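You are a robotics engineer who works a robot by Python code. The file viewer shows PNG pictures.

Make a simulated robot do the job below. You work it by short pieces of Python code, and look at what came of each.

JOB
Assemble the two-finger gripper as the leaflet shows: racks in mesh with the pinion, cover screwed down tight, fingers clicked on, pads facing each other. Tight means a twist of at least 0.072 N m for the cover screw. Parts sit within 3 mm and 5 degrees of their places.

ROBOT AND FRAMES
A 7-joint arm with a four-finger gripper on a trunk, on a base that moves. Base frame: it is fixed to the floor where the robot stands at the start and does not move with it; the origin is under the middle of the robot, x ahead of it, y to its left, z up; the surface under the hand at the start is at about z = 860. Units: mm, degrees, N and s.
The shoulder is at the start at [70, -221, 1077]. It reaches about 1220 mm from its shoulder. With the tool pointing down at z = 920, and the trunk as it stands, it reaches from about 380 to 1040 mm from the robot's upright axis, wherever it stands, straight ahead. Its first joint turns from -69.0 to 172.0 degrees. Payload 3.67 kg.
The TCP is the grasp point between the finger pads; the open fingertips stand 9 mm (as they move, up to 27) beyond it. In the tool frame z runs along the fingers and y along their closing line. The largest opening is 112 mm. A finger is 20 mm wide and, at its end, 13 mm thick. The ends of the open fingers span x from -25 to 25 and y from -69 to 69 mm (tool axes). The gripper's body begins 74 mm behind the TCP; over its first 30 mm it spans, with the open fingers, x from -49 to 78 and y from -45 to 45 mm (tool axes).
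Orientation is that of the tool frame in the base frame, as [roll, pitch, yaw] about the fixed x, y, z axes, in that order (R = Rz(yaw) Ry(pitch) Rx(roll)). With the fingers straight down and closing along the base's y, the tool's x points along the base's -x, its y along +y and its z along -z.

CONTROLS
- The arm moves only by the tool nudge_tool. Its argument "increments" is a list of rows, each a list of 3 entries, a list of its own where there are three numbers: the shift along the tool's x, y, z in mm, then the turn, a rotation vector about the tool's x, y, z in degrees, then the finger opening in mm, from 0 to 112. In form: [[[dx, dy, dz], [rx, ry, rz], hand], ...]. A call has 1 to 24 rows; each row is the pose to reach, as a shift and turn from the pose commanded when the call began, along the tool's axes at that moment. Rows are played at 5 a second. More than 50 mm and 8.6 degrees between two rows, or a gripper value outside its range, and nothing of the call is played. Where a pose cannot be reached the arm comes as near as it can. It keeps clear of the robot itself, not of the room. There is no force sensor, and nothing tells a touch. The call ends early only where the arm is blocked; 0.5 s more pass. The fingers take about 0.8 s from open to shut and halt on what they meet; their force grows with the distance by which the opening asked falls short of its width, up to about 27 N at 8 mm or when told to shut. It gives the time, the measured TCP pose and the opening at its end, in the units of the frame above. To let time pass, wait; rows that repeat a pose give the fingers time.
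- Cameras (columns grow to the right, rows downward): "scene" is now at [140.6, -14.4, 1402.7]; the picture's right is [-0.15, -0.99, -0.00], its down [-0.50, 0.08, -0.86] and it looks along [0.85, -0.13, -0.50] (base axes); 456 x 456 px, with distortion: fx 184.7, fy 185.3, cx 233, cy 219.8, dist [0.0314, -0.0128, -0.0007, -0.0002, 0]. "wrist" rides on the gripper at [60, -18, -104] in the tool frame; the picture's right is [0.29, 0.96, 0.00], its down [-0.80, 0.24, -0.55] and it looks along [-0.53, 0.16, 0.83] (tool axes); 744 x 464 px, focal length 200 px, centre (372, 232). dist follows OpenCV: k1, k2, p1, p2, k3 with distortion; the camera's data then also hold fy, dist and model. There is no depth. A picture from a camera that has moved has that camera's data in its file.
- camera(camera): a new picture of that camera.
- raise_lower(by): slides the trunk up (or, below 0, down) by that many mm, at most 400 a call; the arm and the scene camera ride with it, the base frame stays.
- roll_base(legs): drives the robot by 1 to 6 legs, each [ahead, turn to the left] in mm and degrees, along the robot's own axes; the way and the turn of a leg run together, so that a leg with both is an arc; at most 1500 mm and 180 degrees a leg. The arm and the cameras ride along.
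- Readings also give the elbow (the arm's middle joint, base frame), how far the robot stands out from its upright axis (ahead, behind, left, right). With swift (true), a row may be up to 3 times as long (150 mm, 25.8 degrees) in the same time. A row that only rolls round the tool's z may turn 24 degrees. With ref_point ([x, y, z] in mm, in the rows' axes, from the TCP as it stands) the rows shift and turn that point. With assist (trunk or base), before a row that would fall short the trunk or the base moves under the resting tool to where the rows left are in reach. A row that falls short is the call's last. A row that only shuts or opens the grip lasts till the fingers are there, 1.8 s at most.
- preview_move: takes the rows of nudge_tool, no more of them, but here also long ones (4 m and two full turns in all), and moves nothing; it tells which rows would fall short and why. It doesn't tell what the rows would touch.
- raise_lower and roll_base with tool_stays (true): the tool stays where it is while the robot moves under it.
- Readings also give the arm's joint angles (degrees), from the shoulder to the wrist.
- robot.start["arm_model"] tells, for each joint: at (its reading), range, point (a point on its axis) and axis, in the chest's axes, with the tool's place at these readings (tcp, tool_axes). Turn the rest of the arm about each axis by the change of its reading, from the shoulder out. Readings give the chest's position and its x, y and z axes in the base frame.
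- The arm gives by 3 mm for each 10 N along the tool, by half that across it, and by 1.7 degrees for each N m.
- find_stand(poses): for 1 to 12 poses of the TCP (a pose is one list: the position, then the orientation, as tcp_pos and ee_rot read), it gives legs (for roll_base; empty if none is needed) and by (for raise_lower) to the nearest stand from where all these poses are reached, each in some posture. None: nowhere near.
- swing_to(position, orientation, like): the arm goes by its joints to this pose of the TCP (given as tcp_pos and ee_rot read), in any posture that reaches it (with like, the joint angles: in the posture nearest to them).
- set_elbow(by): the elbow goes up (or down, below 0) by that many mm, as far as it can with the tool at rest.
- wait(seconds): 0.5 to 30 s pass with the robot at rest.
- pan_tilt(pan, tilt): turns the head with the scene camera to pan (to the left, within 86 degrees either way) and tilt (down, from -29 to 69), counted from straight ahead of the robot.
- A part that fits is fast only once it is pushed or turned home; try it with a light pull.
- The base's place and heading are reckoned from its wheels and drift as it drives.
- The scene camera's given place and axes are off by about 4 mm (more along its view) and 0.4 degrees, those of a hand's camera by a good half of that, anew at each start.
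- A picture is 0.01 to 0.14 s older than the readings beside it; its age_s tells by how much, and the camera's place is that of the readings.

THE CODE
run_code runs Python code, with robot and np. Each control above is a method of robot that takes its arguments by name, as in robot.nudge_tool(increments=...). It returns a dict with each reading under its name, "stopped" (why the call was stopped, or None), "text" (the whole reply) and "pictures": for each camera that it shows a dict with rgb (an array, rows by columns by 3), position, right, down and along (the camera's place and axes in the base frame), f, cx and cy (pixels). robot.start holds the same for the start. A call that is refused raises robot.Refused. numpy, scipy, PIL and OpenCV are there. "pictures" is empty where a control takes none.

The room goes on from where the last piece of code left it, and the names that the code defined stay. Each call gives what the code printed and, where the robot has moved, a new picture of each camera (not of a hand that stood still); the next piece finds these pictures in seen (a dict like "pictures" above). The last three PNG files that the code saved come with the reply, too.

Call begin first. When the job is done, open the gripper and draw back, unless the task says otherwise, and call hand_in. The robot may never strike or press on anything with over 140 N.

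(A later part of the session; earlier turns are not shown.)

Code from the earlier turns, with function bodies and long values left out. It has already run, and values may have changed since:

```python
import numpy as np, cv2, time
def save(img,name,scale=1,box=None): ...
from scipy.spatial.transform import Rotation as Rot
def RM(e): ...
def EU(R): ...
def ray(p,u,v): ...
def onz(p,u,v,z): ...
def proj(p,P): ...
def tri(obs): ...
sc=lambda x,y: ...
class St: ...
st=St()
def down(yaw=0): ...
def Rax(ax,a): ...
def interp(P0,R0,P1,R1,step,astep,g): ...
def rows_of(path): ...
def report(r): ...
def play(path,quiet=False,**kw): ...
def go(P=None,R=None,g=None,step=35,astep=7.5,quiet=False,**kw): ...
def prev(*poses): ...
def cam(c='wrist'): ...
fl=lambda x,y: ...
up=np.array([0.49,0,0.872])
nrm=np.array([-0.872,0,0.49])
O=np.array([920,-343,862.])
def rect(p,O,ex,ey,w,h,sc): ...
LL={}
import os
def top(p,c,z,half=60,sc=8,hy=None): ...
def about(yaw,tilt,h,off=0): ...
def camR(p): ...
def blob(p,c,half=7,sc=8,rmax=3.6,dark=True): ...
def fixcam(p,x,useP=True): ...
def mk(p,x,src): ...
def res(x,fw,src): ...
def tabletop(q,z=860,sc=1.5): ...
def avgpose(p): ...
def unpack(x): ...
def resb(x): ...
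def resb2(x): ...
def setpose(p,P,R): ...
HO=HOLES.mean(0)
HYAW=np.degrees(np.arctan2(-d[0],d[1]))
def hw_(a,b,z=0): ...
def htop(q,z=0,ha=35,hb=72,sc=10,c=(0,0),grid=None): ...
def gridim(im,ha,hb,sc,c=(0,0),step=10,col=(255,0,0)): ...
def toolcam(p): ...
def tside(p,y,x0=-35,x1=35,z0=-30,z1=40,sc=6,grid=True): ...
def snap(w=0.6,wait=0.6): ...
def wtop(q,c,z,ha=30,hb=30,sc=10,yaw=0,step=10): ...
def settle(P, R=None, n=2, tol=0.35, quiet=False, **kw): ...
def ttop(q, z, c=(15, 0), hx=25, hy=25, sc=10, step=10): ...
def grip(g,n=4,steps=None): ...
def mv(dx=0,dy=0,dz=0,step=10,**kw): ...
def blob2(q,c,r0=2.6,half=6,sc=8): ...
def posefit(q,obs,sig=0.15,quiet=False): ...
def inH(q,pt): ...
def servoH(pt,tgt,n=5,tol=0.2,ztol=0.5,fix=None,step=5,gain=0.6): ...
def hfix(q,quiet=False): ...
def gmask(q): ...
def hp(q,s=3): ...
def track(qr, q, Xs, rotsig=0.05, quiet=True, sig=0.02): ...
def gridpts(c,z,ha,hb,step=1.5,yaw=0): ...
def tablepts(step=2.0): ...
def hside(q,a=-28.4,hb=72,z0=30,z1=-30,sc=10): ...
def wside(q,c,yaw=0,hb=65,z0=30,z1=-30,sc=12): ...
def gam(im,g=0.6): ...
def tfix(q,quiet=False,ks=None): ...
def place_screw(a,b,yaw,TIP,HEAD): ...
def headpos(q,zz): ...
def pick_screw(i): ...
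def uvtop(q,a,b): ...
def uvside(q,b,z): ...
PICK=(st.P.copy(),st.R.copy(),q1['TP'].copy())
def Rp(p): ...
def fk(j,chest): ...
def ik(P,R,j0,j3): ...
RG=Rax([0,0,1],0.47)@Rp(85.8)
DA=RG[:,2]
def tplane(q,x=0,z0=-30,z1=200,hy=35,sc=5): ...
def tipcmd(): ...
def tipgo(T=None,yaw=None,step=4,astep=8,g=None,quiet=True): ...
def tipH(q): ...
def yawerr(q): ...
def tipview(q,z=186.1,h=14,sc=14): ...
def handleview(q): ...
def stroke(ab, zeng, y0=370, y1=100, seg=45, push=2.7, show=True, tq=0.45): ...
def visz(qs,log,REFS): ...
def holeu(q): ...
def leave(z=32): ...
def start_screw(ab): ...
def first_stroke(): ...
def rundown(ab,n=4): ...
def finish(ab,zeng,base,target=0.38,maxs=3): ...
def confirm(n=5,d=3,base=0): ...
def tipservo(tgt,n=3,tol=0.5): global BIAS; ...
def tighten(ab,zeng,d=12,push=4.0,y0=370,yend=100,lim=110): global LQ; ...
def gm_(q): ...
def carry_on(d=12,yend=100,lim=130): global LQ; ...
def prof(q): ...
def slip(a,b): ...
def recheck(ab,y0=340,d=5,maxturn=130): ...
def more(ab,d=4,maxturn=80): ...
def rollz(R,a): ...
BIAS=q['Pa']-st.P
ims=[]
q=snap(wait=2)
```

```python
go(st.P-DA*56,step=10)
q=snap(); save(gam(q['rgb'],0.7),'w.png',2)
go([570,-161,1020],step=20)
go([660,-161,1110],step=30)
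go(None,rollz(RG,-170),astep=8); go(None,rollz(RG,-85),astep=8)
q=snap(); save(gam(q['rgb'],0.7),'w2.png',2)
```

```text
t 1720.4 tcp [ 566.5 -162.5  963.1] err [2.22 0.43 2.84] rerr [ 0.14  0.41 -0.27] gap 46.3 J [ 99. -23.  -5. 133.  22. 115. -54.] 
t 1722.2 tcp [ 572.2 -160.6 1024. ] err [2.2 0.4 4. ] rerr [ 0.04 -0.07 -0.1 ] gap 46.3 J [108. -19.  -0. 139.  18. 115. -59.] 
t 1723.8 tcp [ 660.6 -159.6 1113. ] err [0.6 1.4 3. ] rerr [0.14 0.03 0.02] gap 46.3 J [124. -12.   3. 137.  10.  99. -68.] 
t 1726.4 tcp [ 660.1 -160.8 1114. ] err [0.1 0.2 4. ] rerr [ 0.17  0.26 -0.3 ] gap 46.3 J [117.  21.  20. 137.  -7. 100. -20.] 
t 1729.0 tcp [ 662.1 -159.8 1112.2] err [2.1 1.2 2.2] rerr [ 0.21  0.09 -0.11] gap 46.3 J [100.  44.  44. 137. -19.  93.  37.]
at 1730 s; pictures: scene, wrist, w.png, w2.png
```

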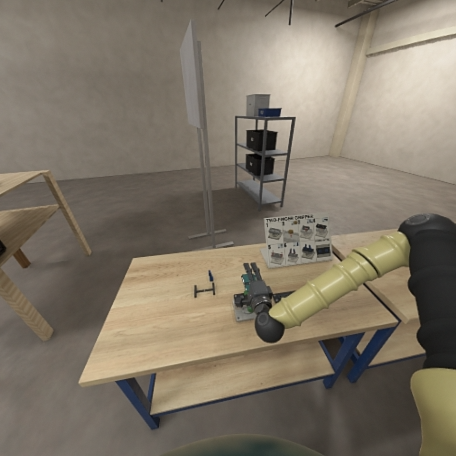

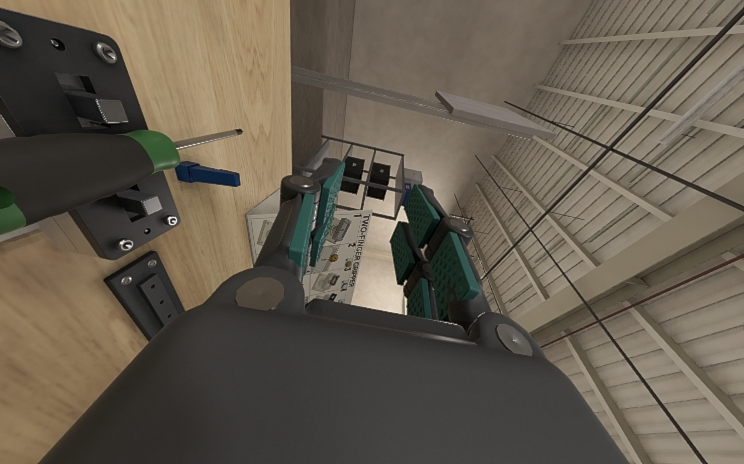

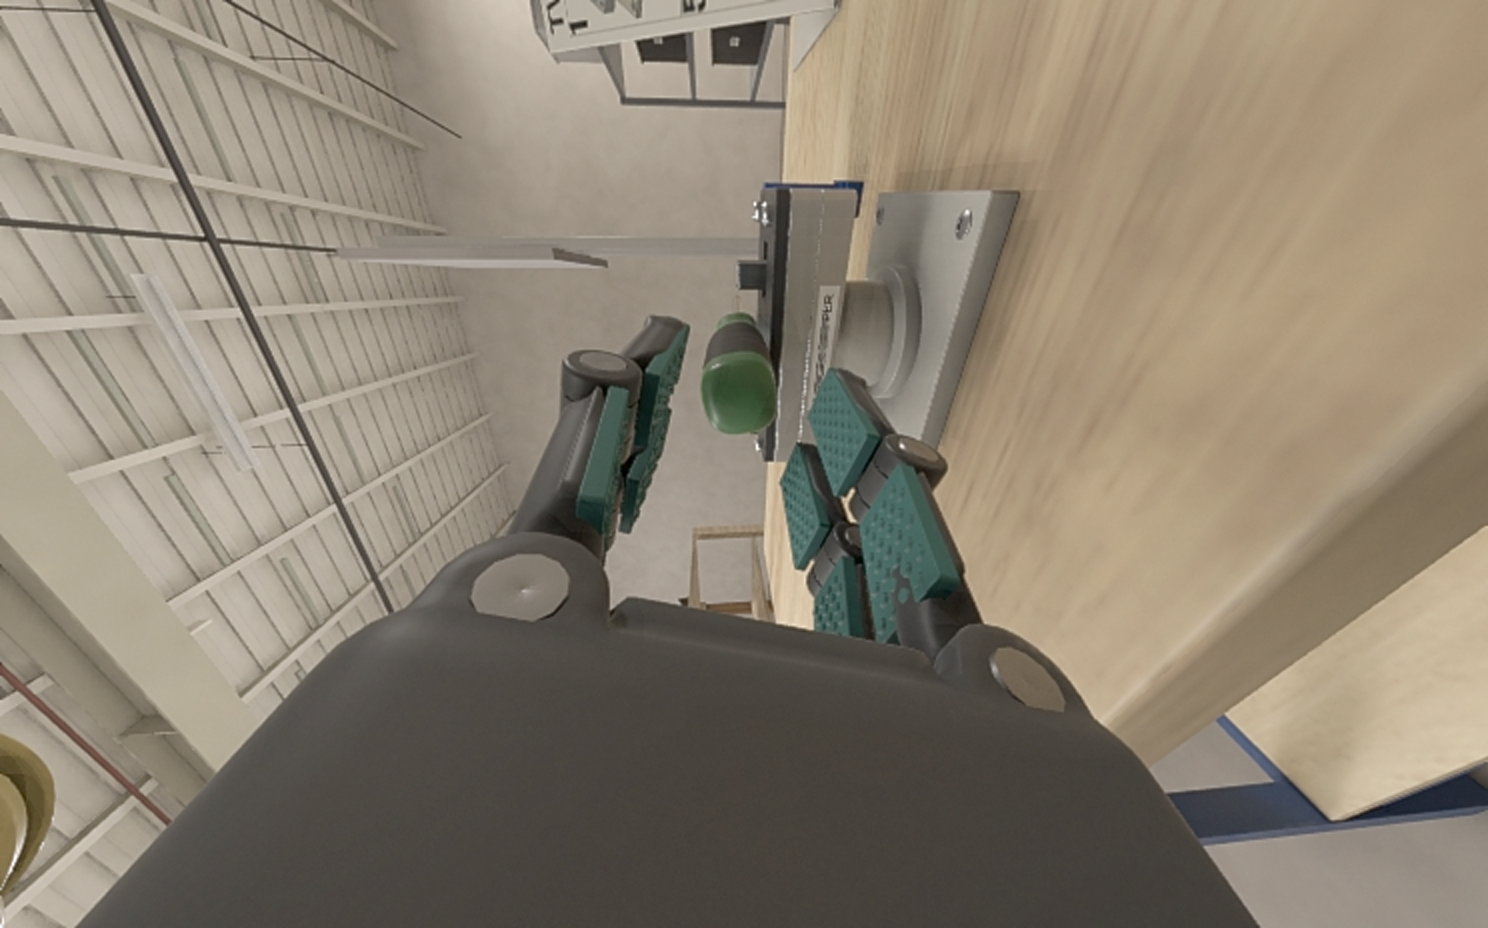

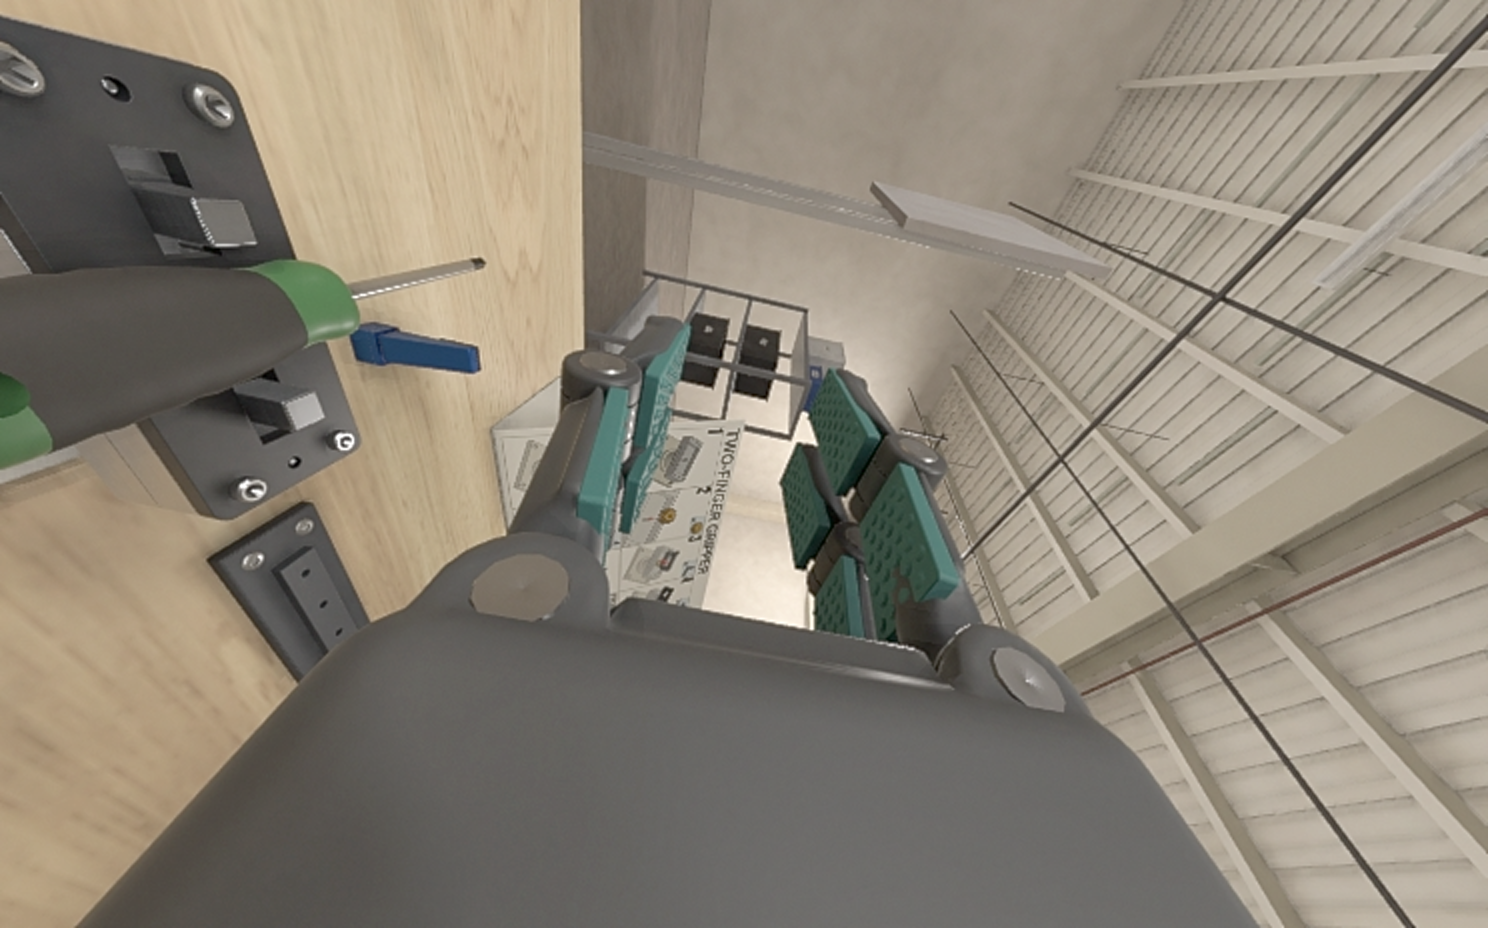

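```python
go([720,-161,1200],step=30)
def swing(P,R,like=None):
    kw=dict(like=[float(x) for x in like]) if like is not None else {}
    r=robot.swing_to(position=[float(x) for x in P],orientation=[float(x) for x in EU(R)],**kw)
    st.P=np.array(P,float); st.R=R.copy(); st.last=r; report(r); return r
print(EU(down(0)))
swing([680,-161,1190],down(0),[146,30,35,111,-50,-60,45])
q=snap(); BIAS=q['Pa']-st.P; print(BIAS)
```

```text
t 1730.8 tcp [ 719.9 -160.6 1199.8] err [-0.1  0.4 -0.2] rerr [ 0.11 -0.01  0.08] gap 46.3 J [109.  46.  48. 135.  -9.  84.  33.] 
[180.   0. 180.]
t 1735.3 tcp [ 680.3 -161.2 1190.1] err [ 0.3 -0.2  0.1] rerr [0.2 0.2 0.1] gap 46.3 J [139.  28.  32. 113. -54. -53.  50.] 
[-0.21  0.4  -0.05]
at 1736 s; pictures: scene, wrist
```

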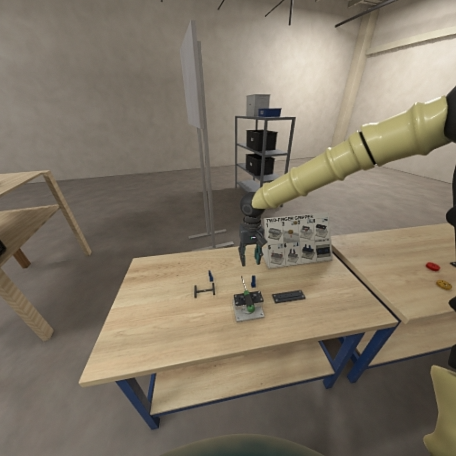

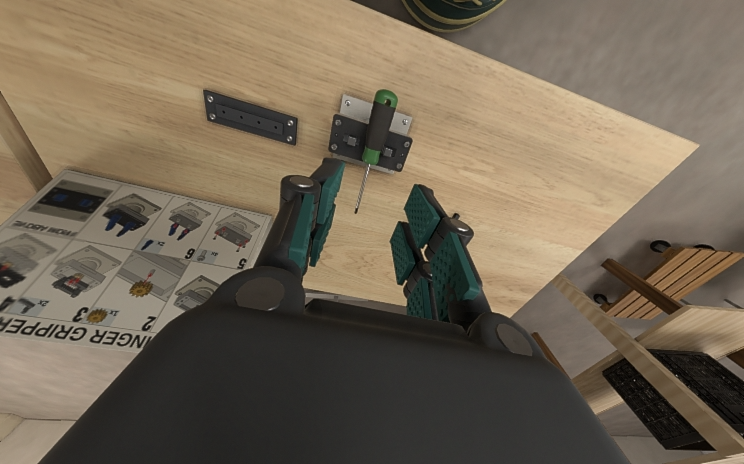

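```python
go(hw_(-41,1.2,85),down(HYAW),step=30)
q=snap(); BIAS=q['Pa']-st.P; q=tfix(snap())
print(inH(q,[0,0,0]))
save(wtop(q,hw_(-20,0,0),HO[2]+24,ha=80,hb=50,sc=6,yaw=HYAW),'a.png'); save(gam(q['rgb'],0.8),'w.png',2)
```

```text
t 1737.5 tcp [ 639.1 -159.3 1019.7] err [ 1.33  1.5  -1.97] rerr [ 0.1  -0.1   0.08] gap 46.3 J [128.  22.  24. 118. -68. -35.  62.] 
  track [ 0.82  1.34 -0.83 -0.    0.03  0.02] 8085
  track [ 0.85  1.54 -1.22 -0.    0.04  0.02] 7680
  track [ 0.86  1.41 -1.06 -0.    0.03  0.02] 6174
[-40.99   3.29  81.56]
at 1739 s; pictures: scene, wrist, a.png, w.png
```

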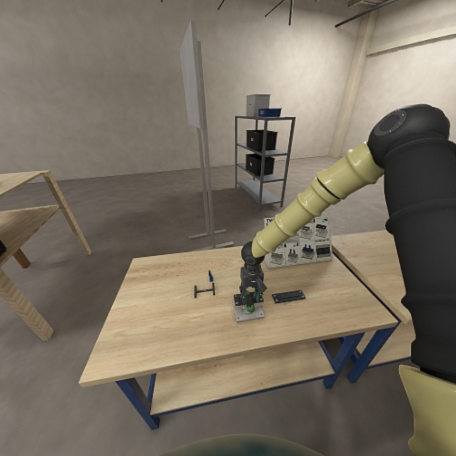

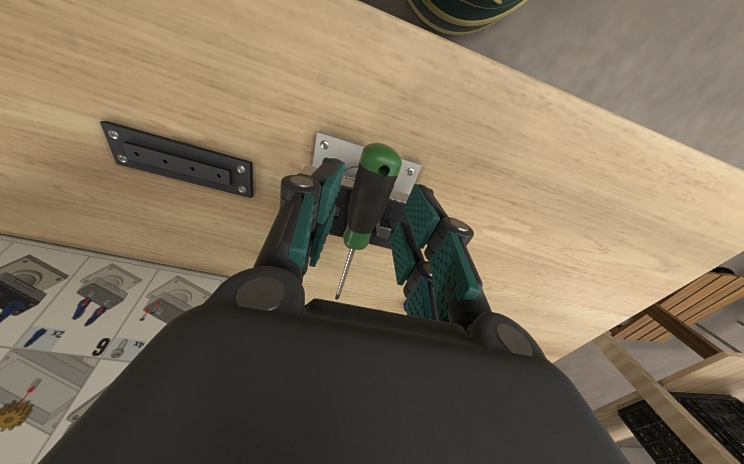

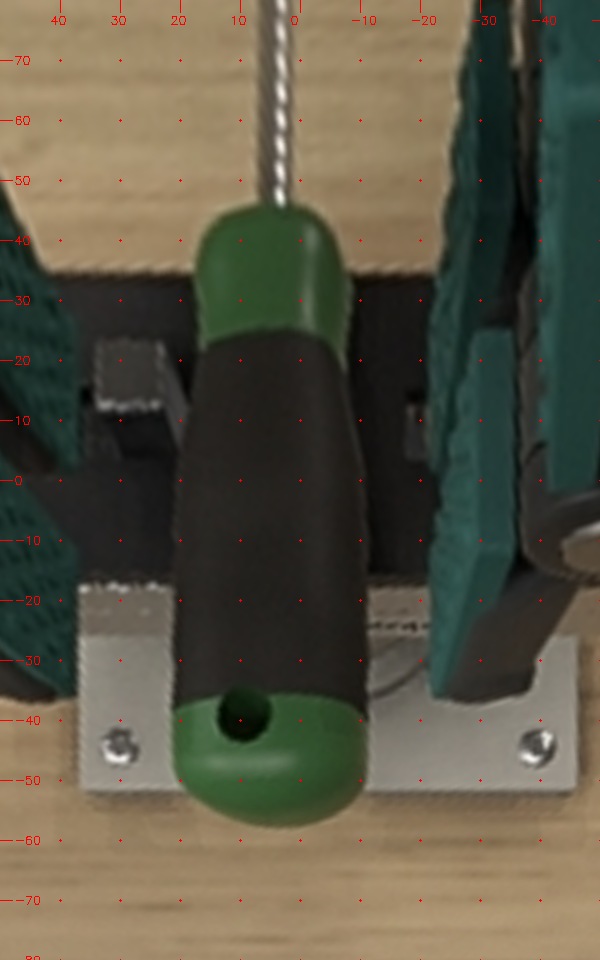

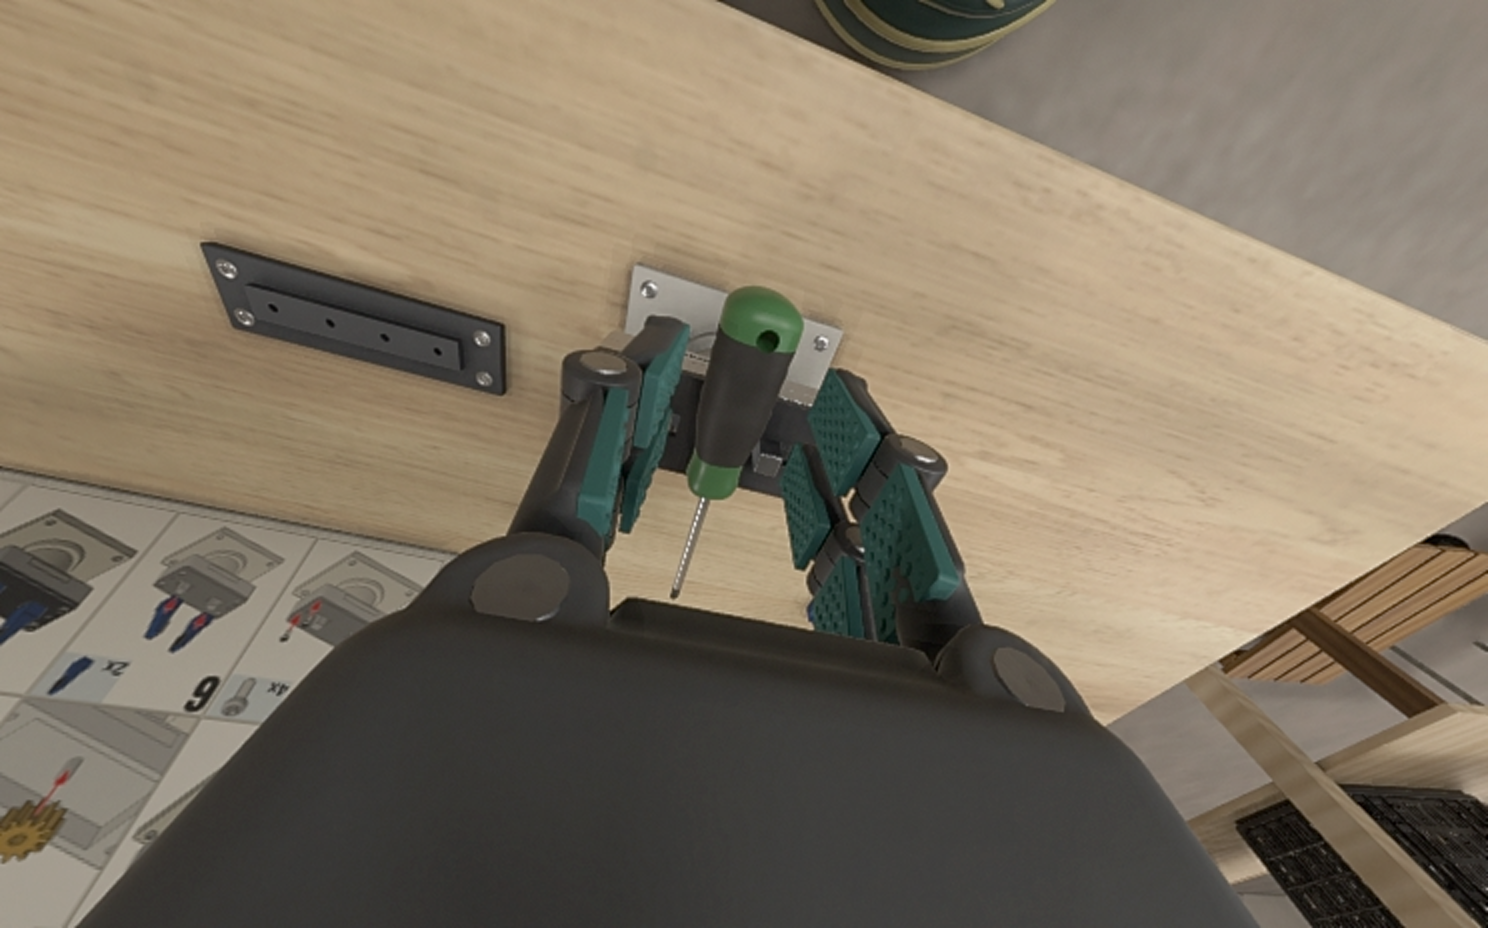

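```python
q=servoH([0,0,0],[-41.3,5,55],fix=tfix,step=10,tol=0.5)
q=servoH([0,0,0],[-41.3,5,36.5],fix=tfix,step=6,tol=0.5)
save(gam(q['rgb'],0.8),'w0.png',2)
grip(22,steps=[40,36,32,28],n=4)
mv(dz=10,step=4); mv(dz=40,step=15)
q=snap(); save(gam(q['rgb'],0.8),'w.png',2)
```

```text
-> [-41.14   3.67  57.34]
  -> [-40.76   4.92  56.03]
  -> [-41.41   4.69  55.87]
  -> [-41.04   5.3   54.49]
  -> [-41.03   4.89  55.47]
  -> [-42.72   4.57  37.17]
  -> [-40.49   4.46  36.02]
  -> [-41.43   4.35  36.18]
  -> [-40.92   5.26  36.55]
t 1753.2 tcp [ 637.9 -157.4  973.1] err [ 0.61 -0.19  0.14] rerr [ 0.2  -0.3   0.08] gap 33.1 J [124.  19.  23. 116. -71. -31.  65.] 
t 1754.3 tcp [ 637.7 -155.9  982.4] err [ 0.41  1.31 -0.56] rerr [ 0.1  -0.2   0.08] gap 33.1 J [125.  20.  23. 117. -70. -32.  64.] 
t 1755.4 tcp [ 638.3 -156.9 1024.8] err [1.01 0.31 1.84] rerr [ 0.1  -0.1   0.08] gap 33.1 J [128.  22.  25. 118. -67. -35.  62.]
at 1756 s; pictures: scene, wrist, w0.png, w.png
```

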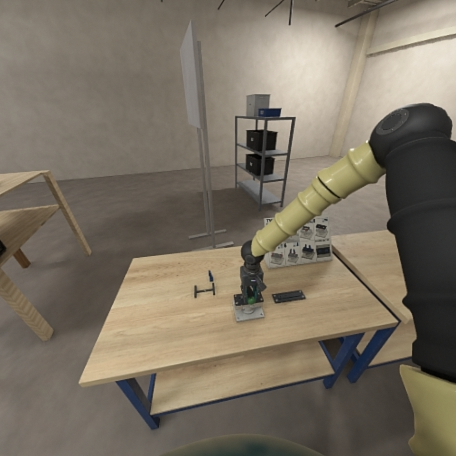

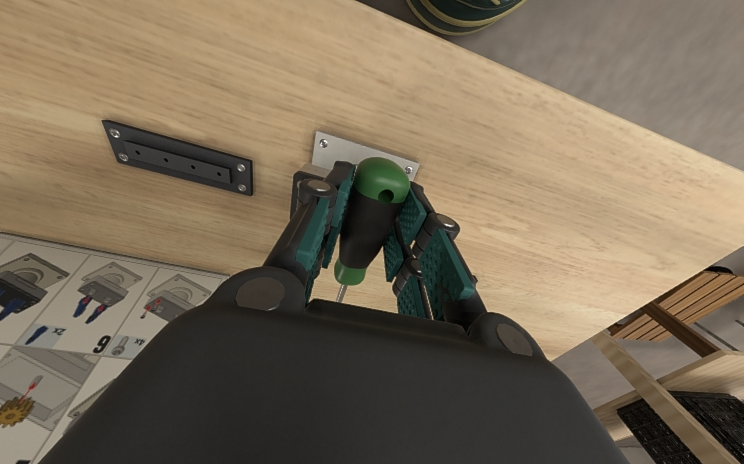

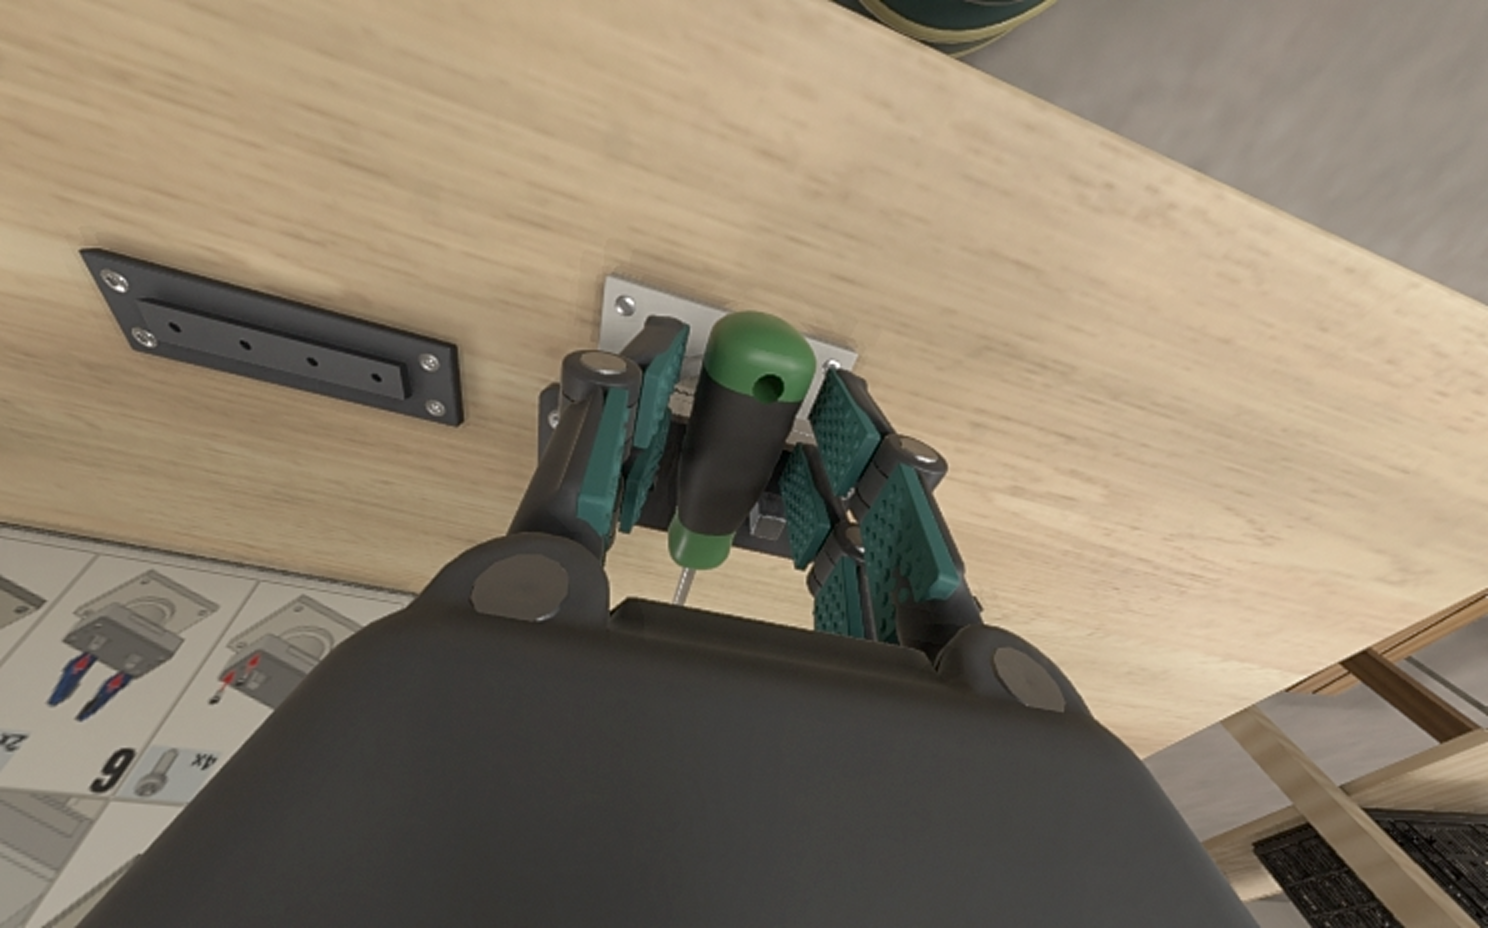

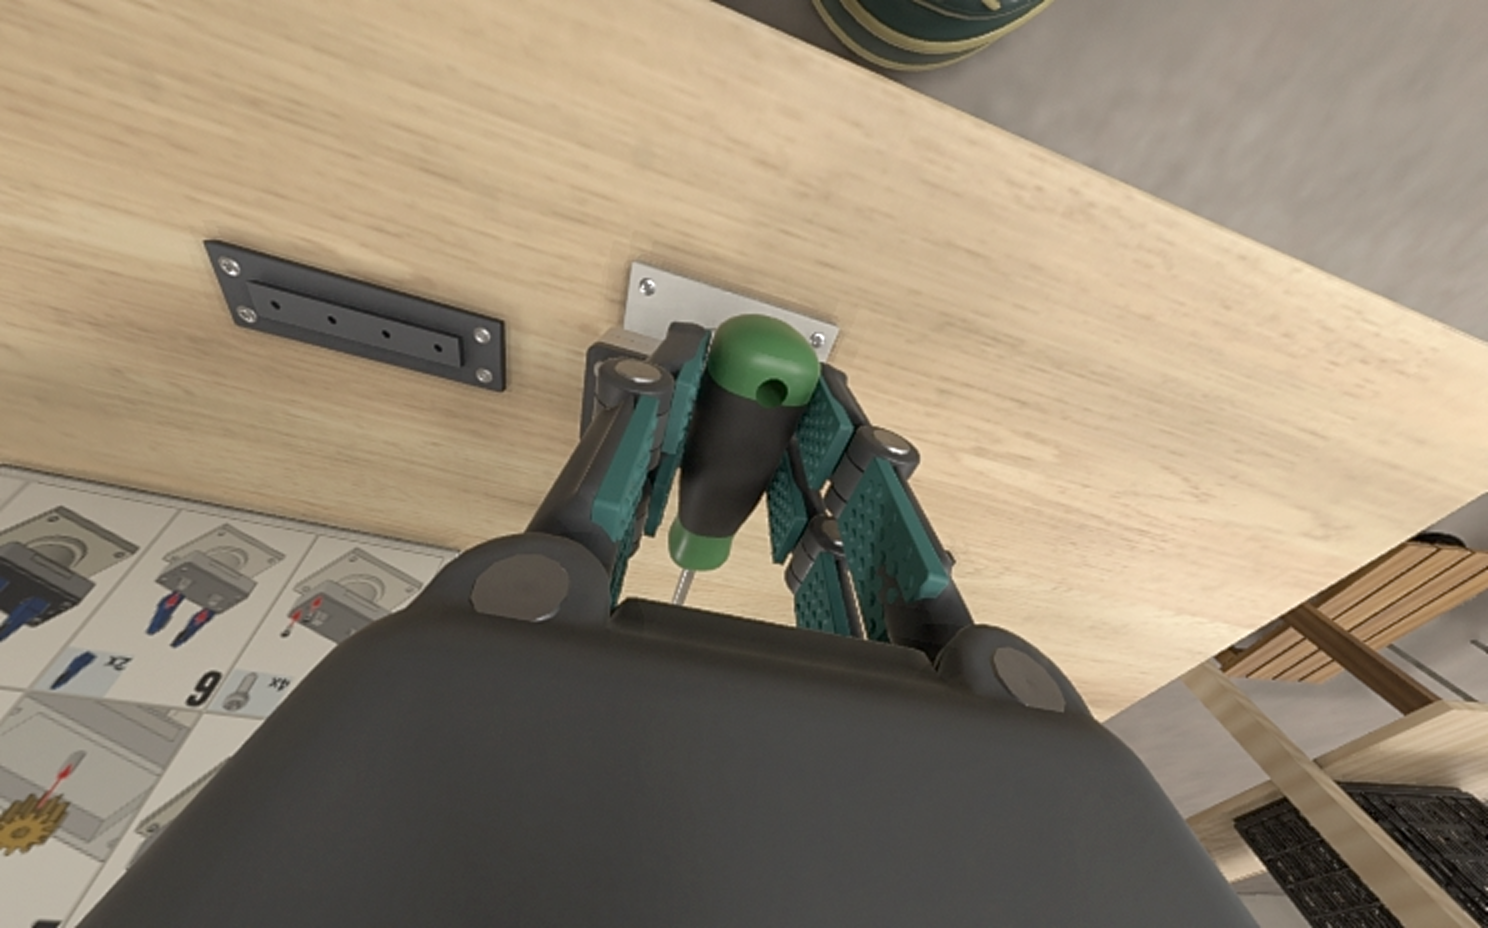

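```python
PH=PICK[2]; RPk=PICK[1]
prev(([760,-200,1030],down(45)),(PH+[0,0,110],RPk),(PH,RPk))
go([760,-200,1030],down(45),step=25,astep=6)
go(PH+[0,0,110],RPk,step=25,astep=6)
go(PH+[0,0,25],step=20)
q=snap(); BIAS=q['Pa']-st.P; print(BIAS); save(gam(q['rgb'],0.8),'w.png',2)
```

```text
every row is in reach
t 1758.1 tcp [ 760.1 -199.2 1030.2] err [0.1 0.8 0.2] rerr [-0.21 -0.35 -0.2 ] gap 33.1 J [119.  30.  35. 100. -66. -50.   5.] 
t 1760.7 tcp [ 880.8 -240.2  999.3] err [-0.43 -1.35 -0.34] rerr [-0.12 -0.29  0.04] gap 33.1 J [107.  29.  44.  79. -65. -58. -50.] 
t 1762.2 tcp [ 881.9 -238.8  915.9] err [0.67 0.05 1.26] rerr [-0.12 -0.29  0.04] gap 33.1 J [101.  27.  43.  75. -66. -53. -50.] 
[ 0.85 -0.47  0.52]
at 1763 s; pictures: scene, wrist, w.png
```

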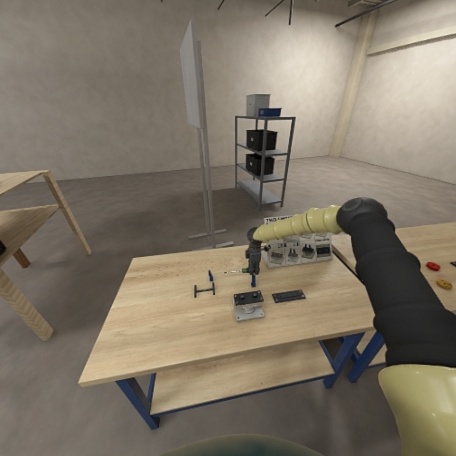

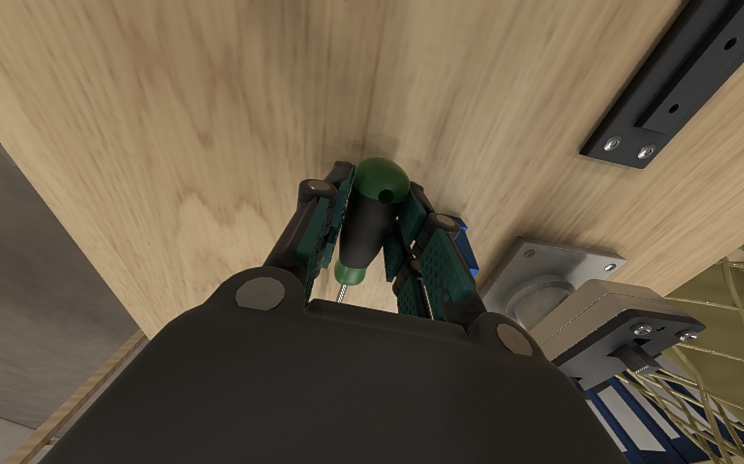

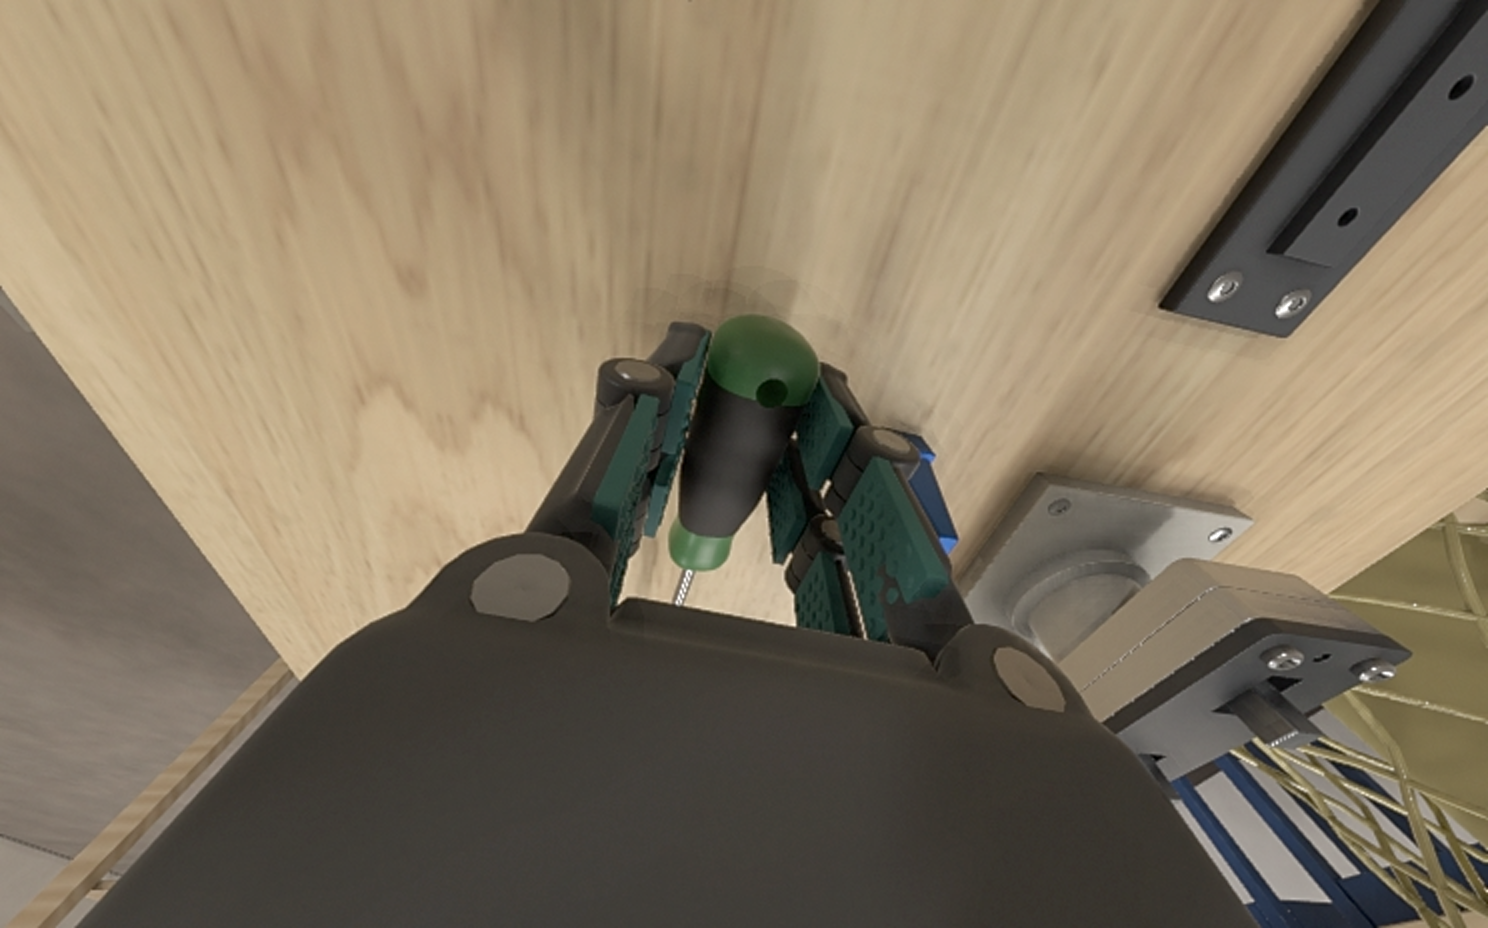

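```python
go(PH+[0,0,5]-BIAS,step=6); q=snap(); BIAS=0.5*BIAS+0.5*(q['Pa']-st.P)
ims=[]
for dz in (2.5,1,0,-1,-2):
    go(PH+[0,0,dz]-BIAS,step=3,quiet=True); q=snap()
    e=np.degrees(Rot.from_matrix(st.R.T@q['TR']).as_rotvec())
    print(dz,q['Pa']-PH,e,q['g'])
    ims.append(gam(cv2.resize(q['rgb'][150:310,320:420],None,fx=3,fy=3,interpolation=cv2.INTER_CUBIC),0.7))
    if q['Pa'][2]-PH[2]-dz>1.2: break
save(np.hstack(ims),'a.png')
```

```text
t 1764.6 tcp [ 880.  -238.4  894. ] err [-0.38 -0.02 -0.12] rerr [ 0.08 -0.31 -0.16] gap 33.1 J [ 99.  27.  43.  74. -67. -52. -50.] 
2.5 [-0.39 -0.2   3.27] [ 0.29 -0.12  0.12] 33.1
1 [-0.56  1.08  0.01] [ 0.17 -0.18  0.12] 33.1
0 [ 0.36 -0.11  0.04] [ 0.25 -0.27  0.13] 33.1
-1 [ 0.46 -0.2  -0.39] [ 0.11 -0.47  0.03] 33.1
-2 [-0.51  1.32 -0.03] [ 0.23 -0.55  0.14] 33.1
at 1771 s; pictures: scene, wrist, a.png
```

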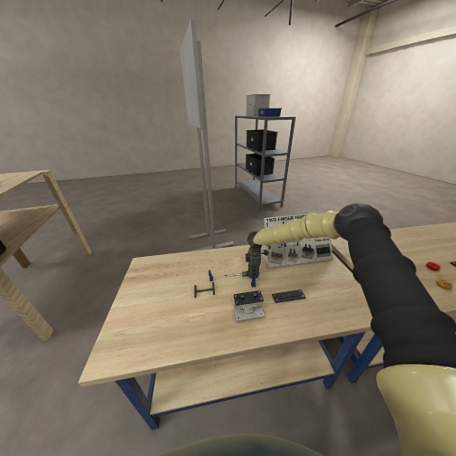

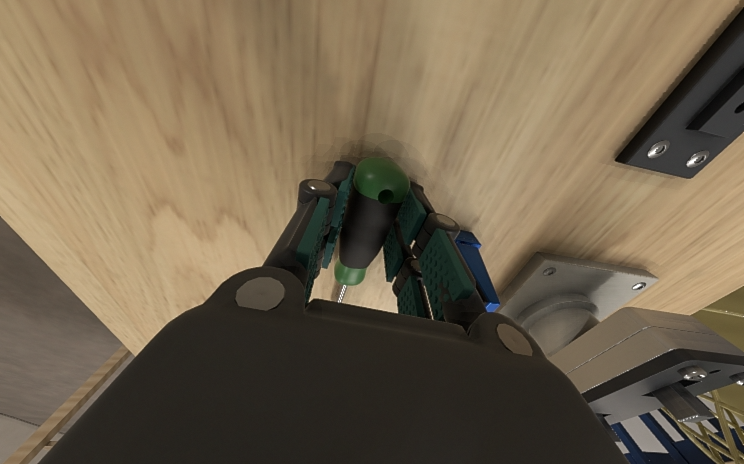

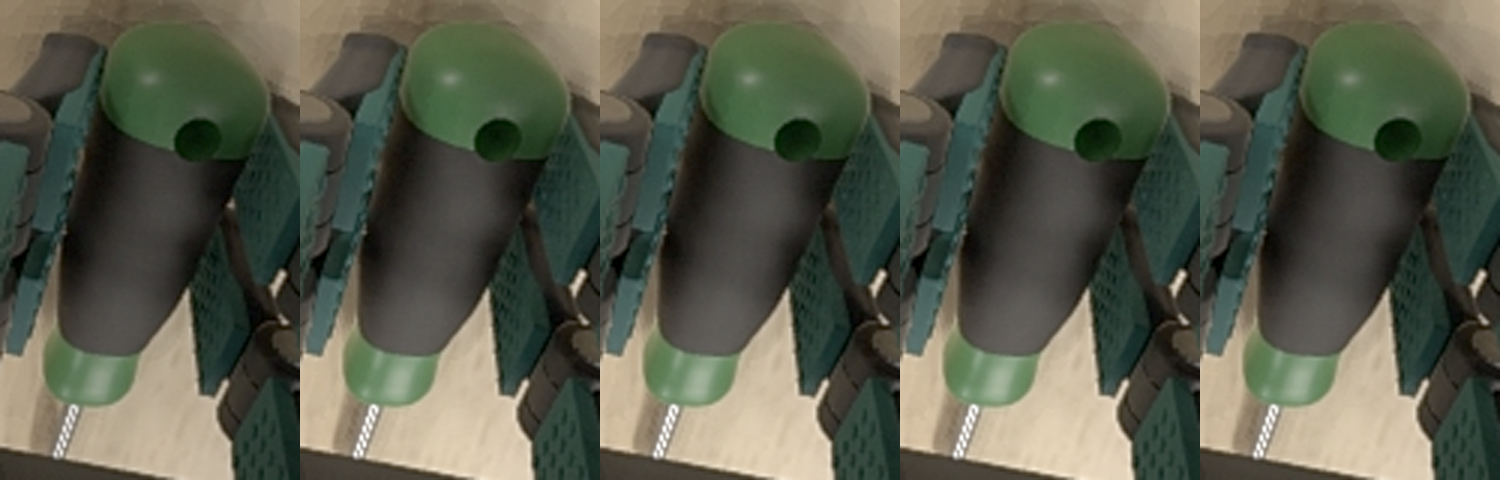

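```python
mv(dz=1.5,quiet=True)
grip(37,steps=[26,30,33.5],n=3); grip(44,steps=[40.5],n=3)
q=snap(wait=1.5); save(gam(q['rgb'],0.8),'w0.png',2)
mv(dz=40,step=10); mv(dz=70,step=25)
q=snap(); save(gam(q['rgb'],0.8),'w.png',2)
save(wtop(q,(885,-190),875,ha=60,hb=140,sc=4,step=20),'a.png')
```

```text
t 1773.2 tcp [ 881.3 -239.7  889.3] err [ 0.75 -1.13  0.62] rerr [ 0.1  -0.01 -0.06] gap 37.0 J [ 98.  27.  43.  74. -66. -52. -50.] 
t 1774.2 tcp [ 881.  -239.3  889.6] err [ 0.45 -0.73  0.92] rerr [ 0.11  0.09 -0.06] gap 43.7 J [ 98.  27.  43.  74. -66. -52. -50.] 
t 1777.0 tcp [ 881.1 -238.5  928.7] err [0.55 0.07 0.02] rerr [ 0.11  0.09 -0.06] gap 43.7 J [102.  28.  44.  76. -66. -54. -50.] 
t 1778.0 tcp [ 879.6 -239.4 1000.1] err [-0.95 -0.83  1.42] rerr [ 0.1  -0.01 -0.06] gap 43.7 J [107.  29.  44.  79. -64. -58. -50.]
at 1779 s; pictures: scene, wrist, w0.png, w.png, a.png
```

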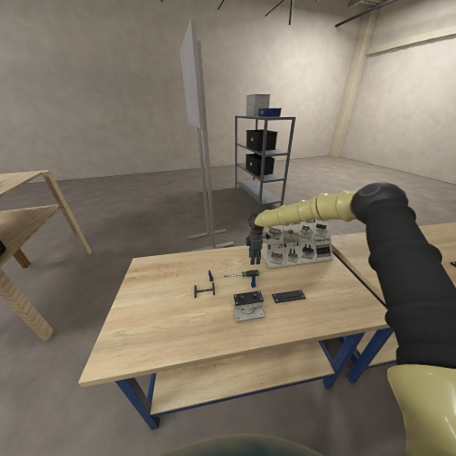

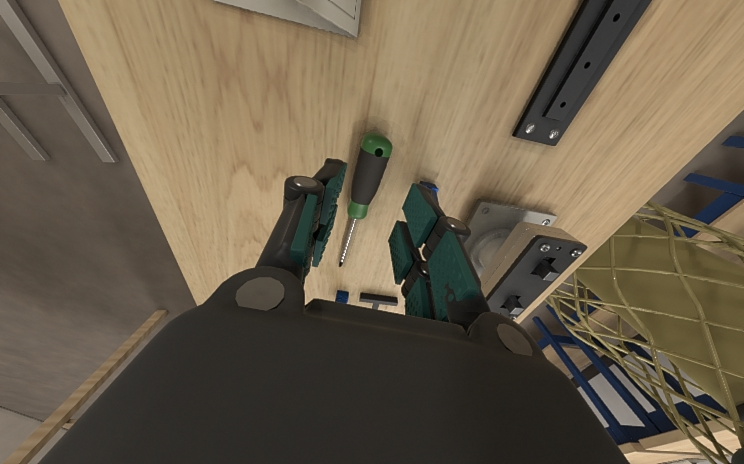

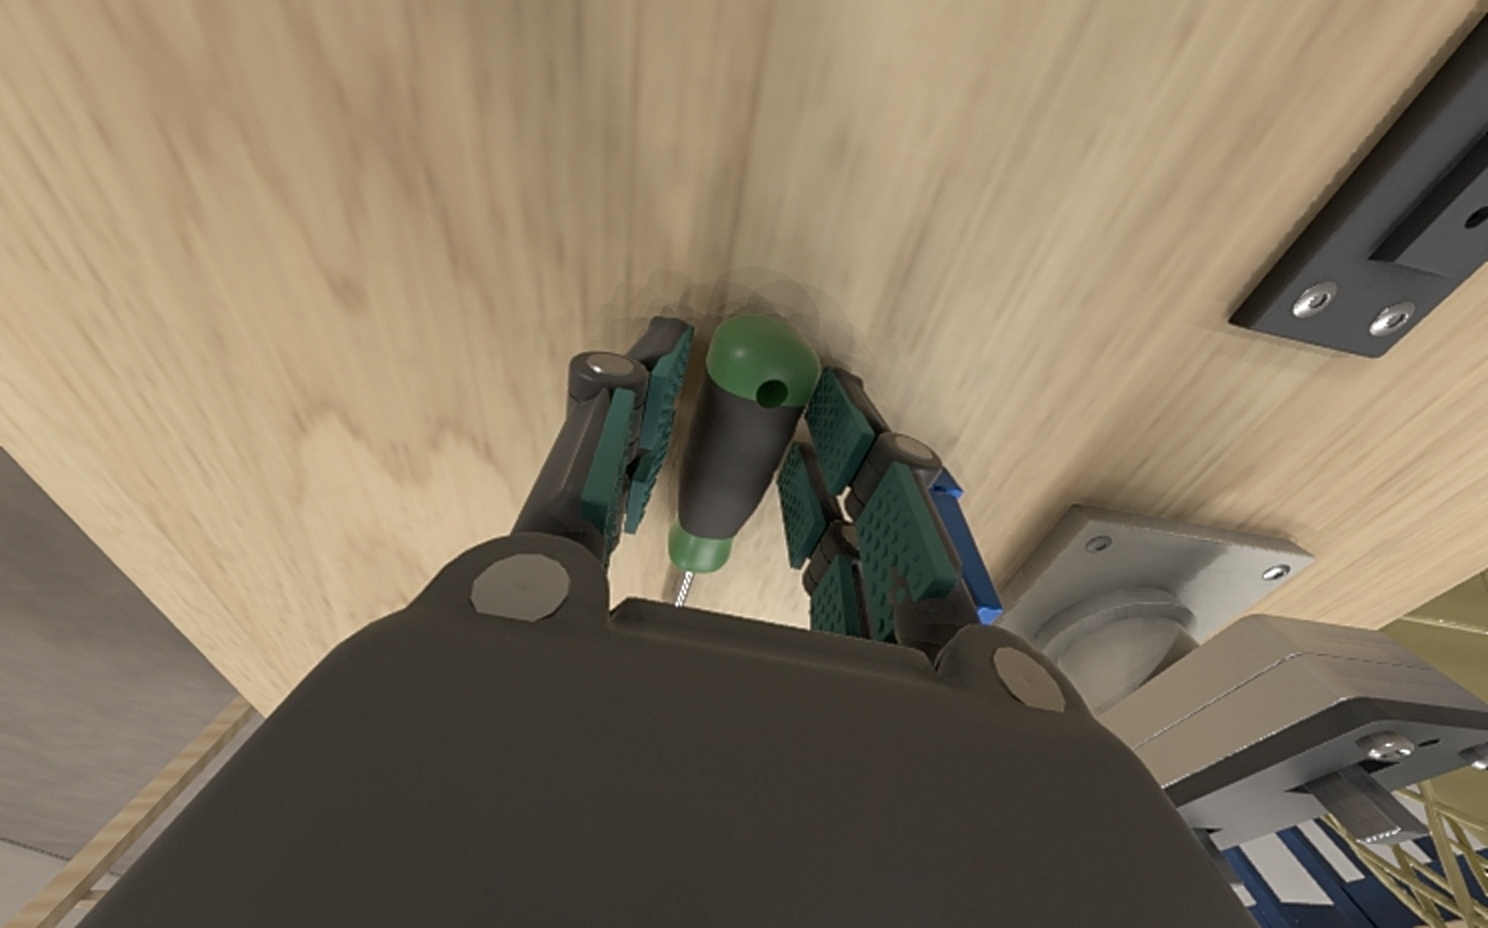

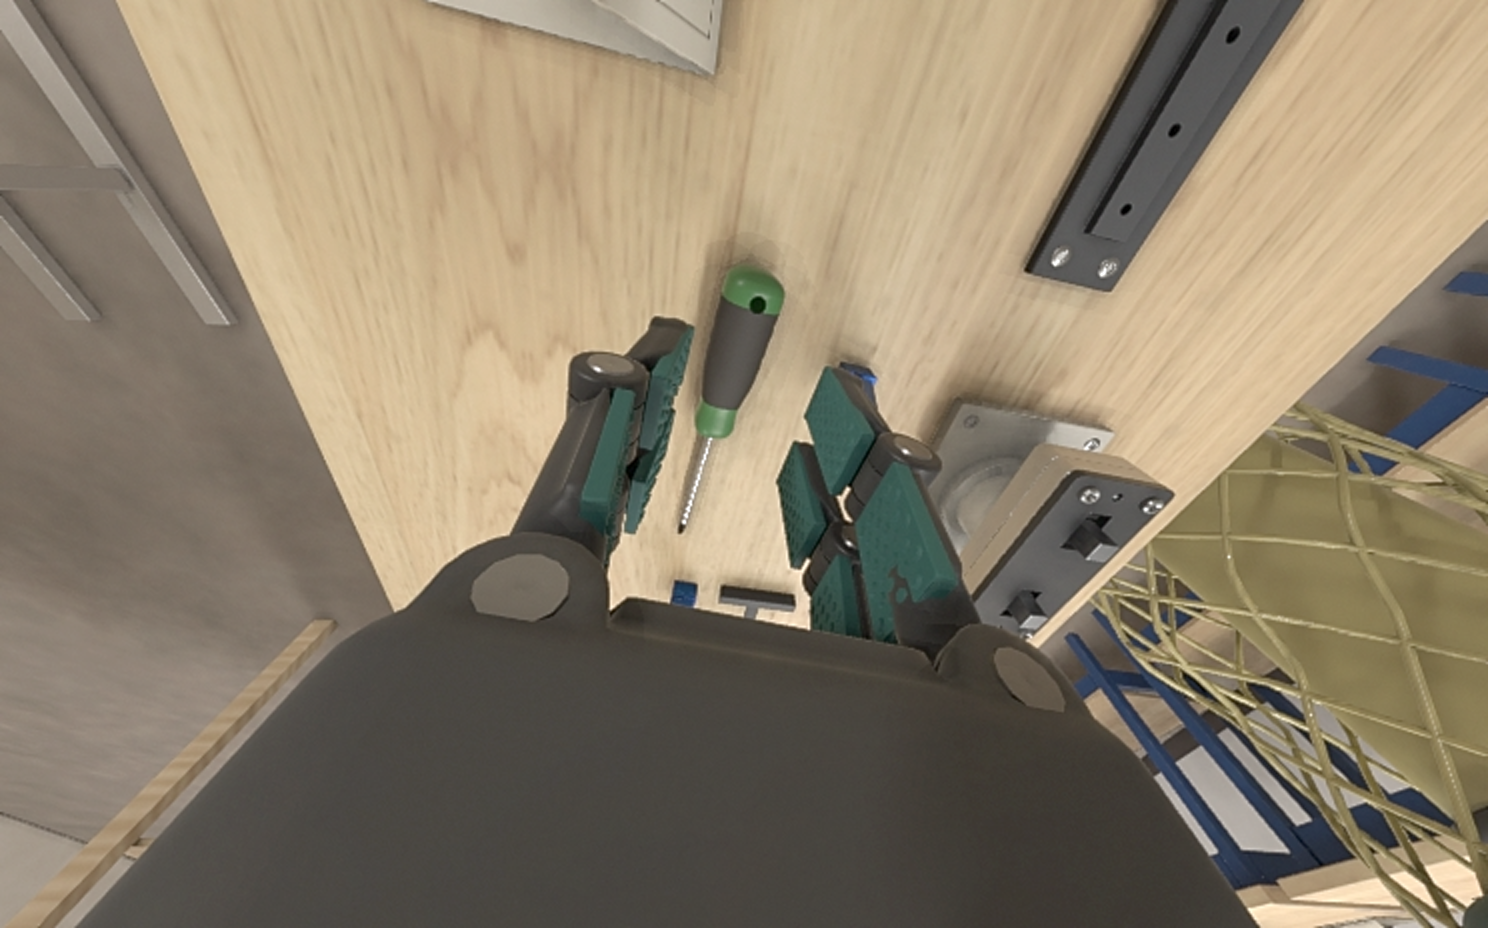

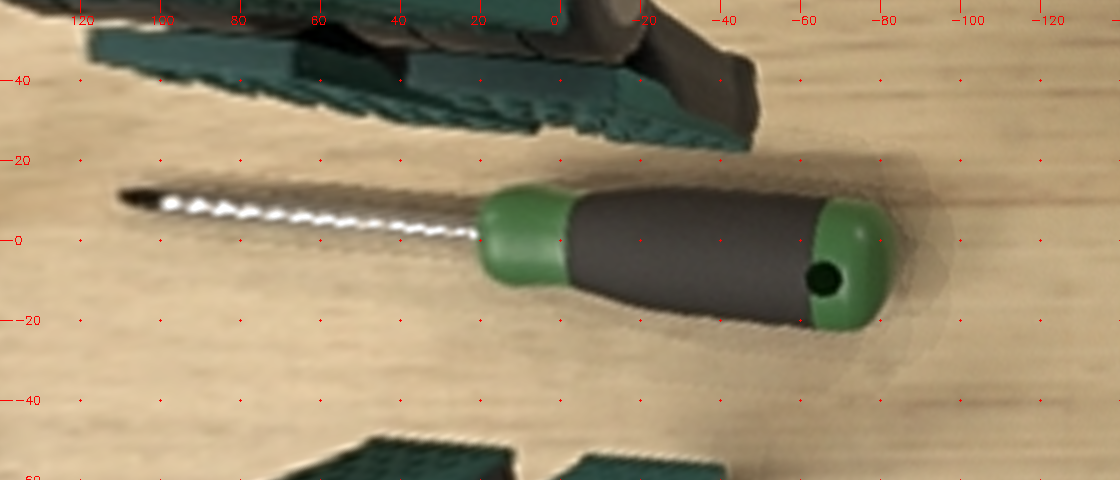

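```python
print(type(LL), len(LL)); print(os.listdir('.'))
print(type(LL[0]) if isinstance(LL,list) else LL.keys())
```

```text
<class 'dict'> 4
['now.json', '.link', 'w2.png', '.new', 'a.png', '.mark', 'c.png', 's.png', 'w.png', '.shown', 'printed.txt', 'w0.png', 'pics', 'b.png']
dict_keys(['tl', 'tr', 'br', 'bl'])
at 1779 s; pictures: none, as the robot has not moved
```

```python
save(LL['br']['rgb'],'a.png',2); save(LL['bl']['rgb'],'b.png',2)
print(O,up,nrm,fl)
```

```text
[ 920. -343.  862.] [0.49 0.   0.87] [-0.87  0.    0.49] <function <lambda> at 0x7f7fa89525c0>
at 1779 s; pictures: a.png, b.png
```

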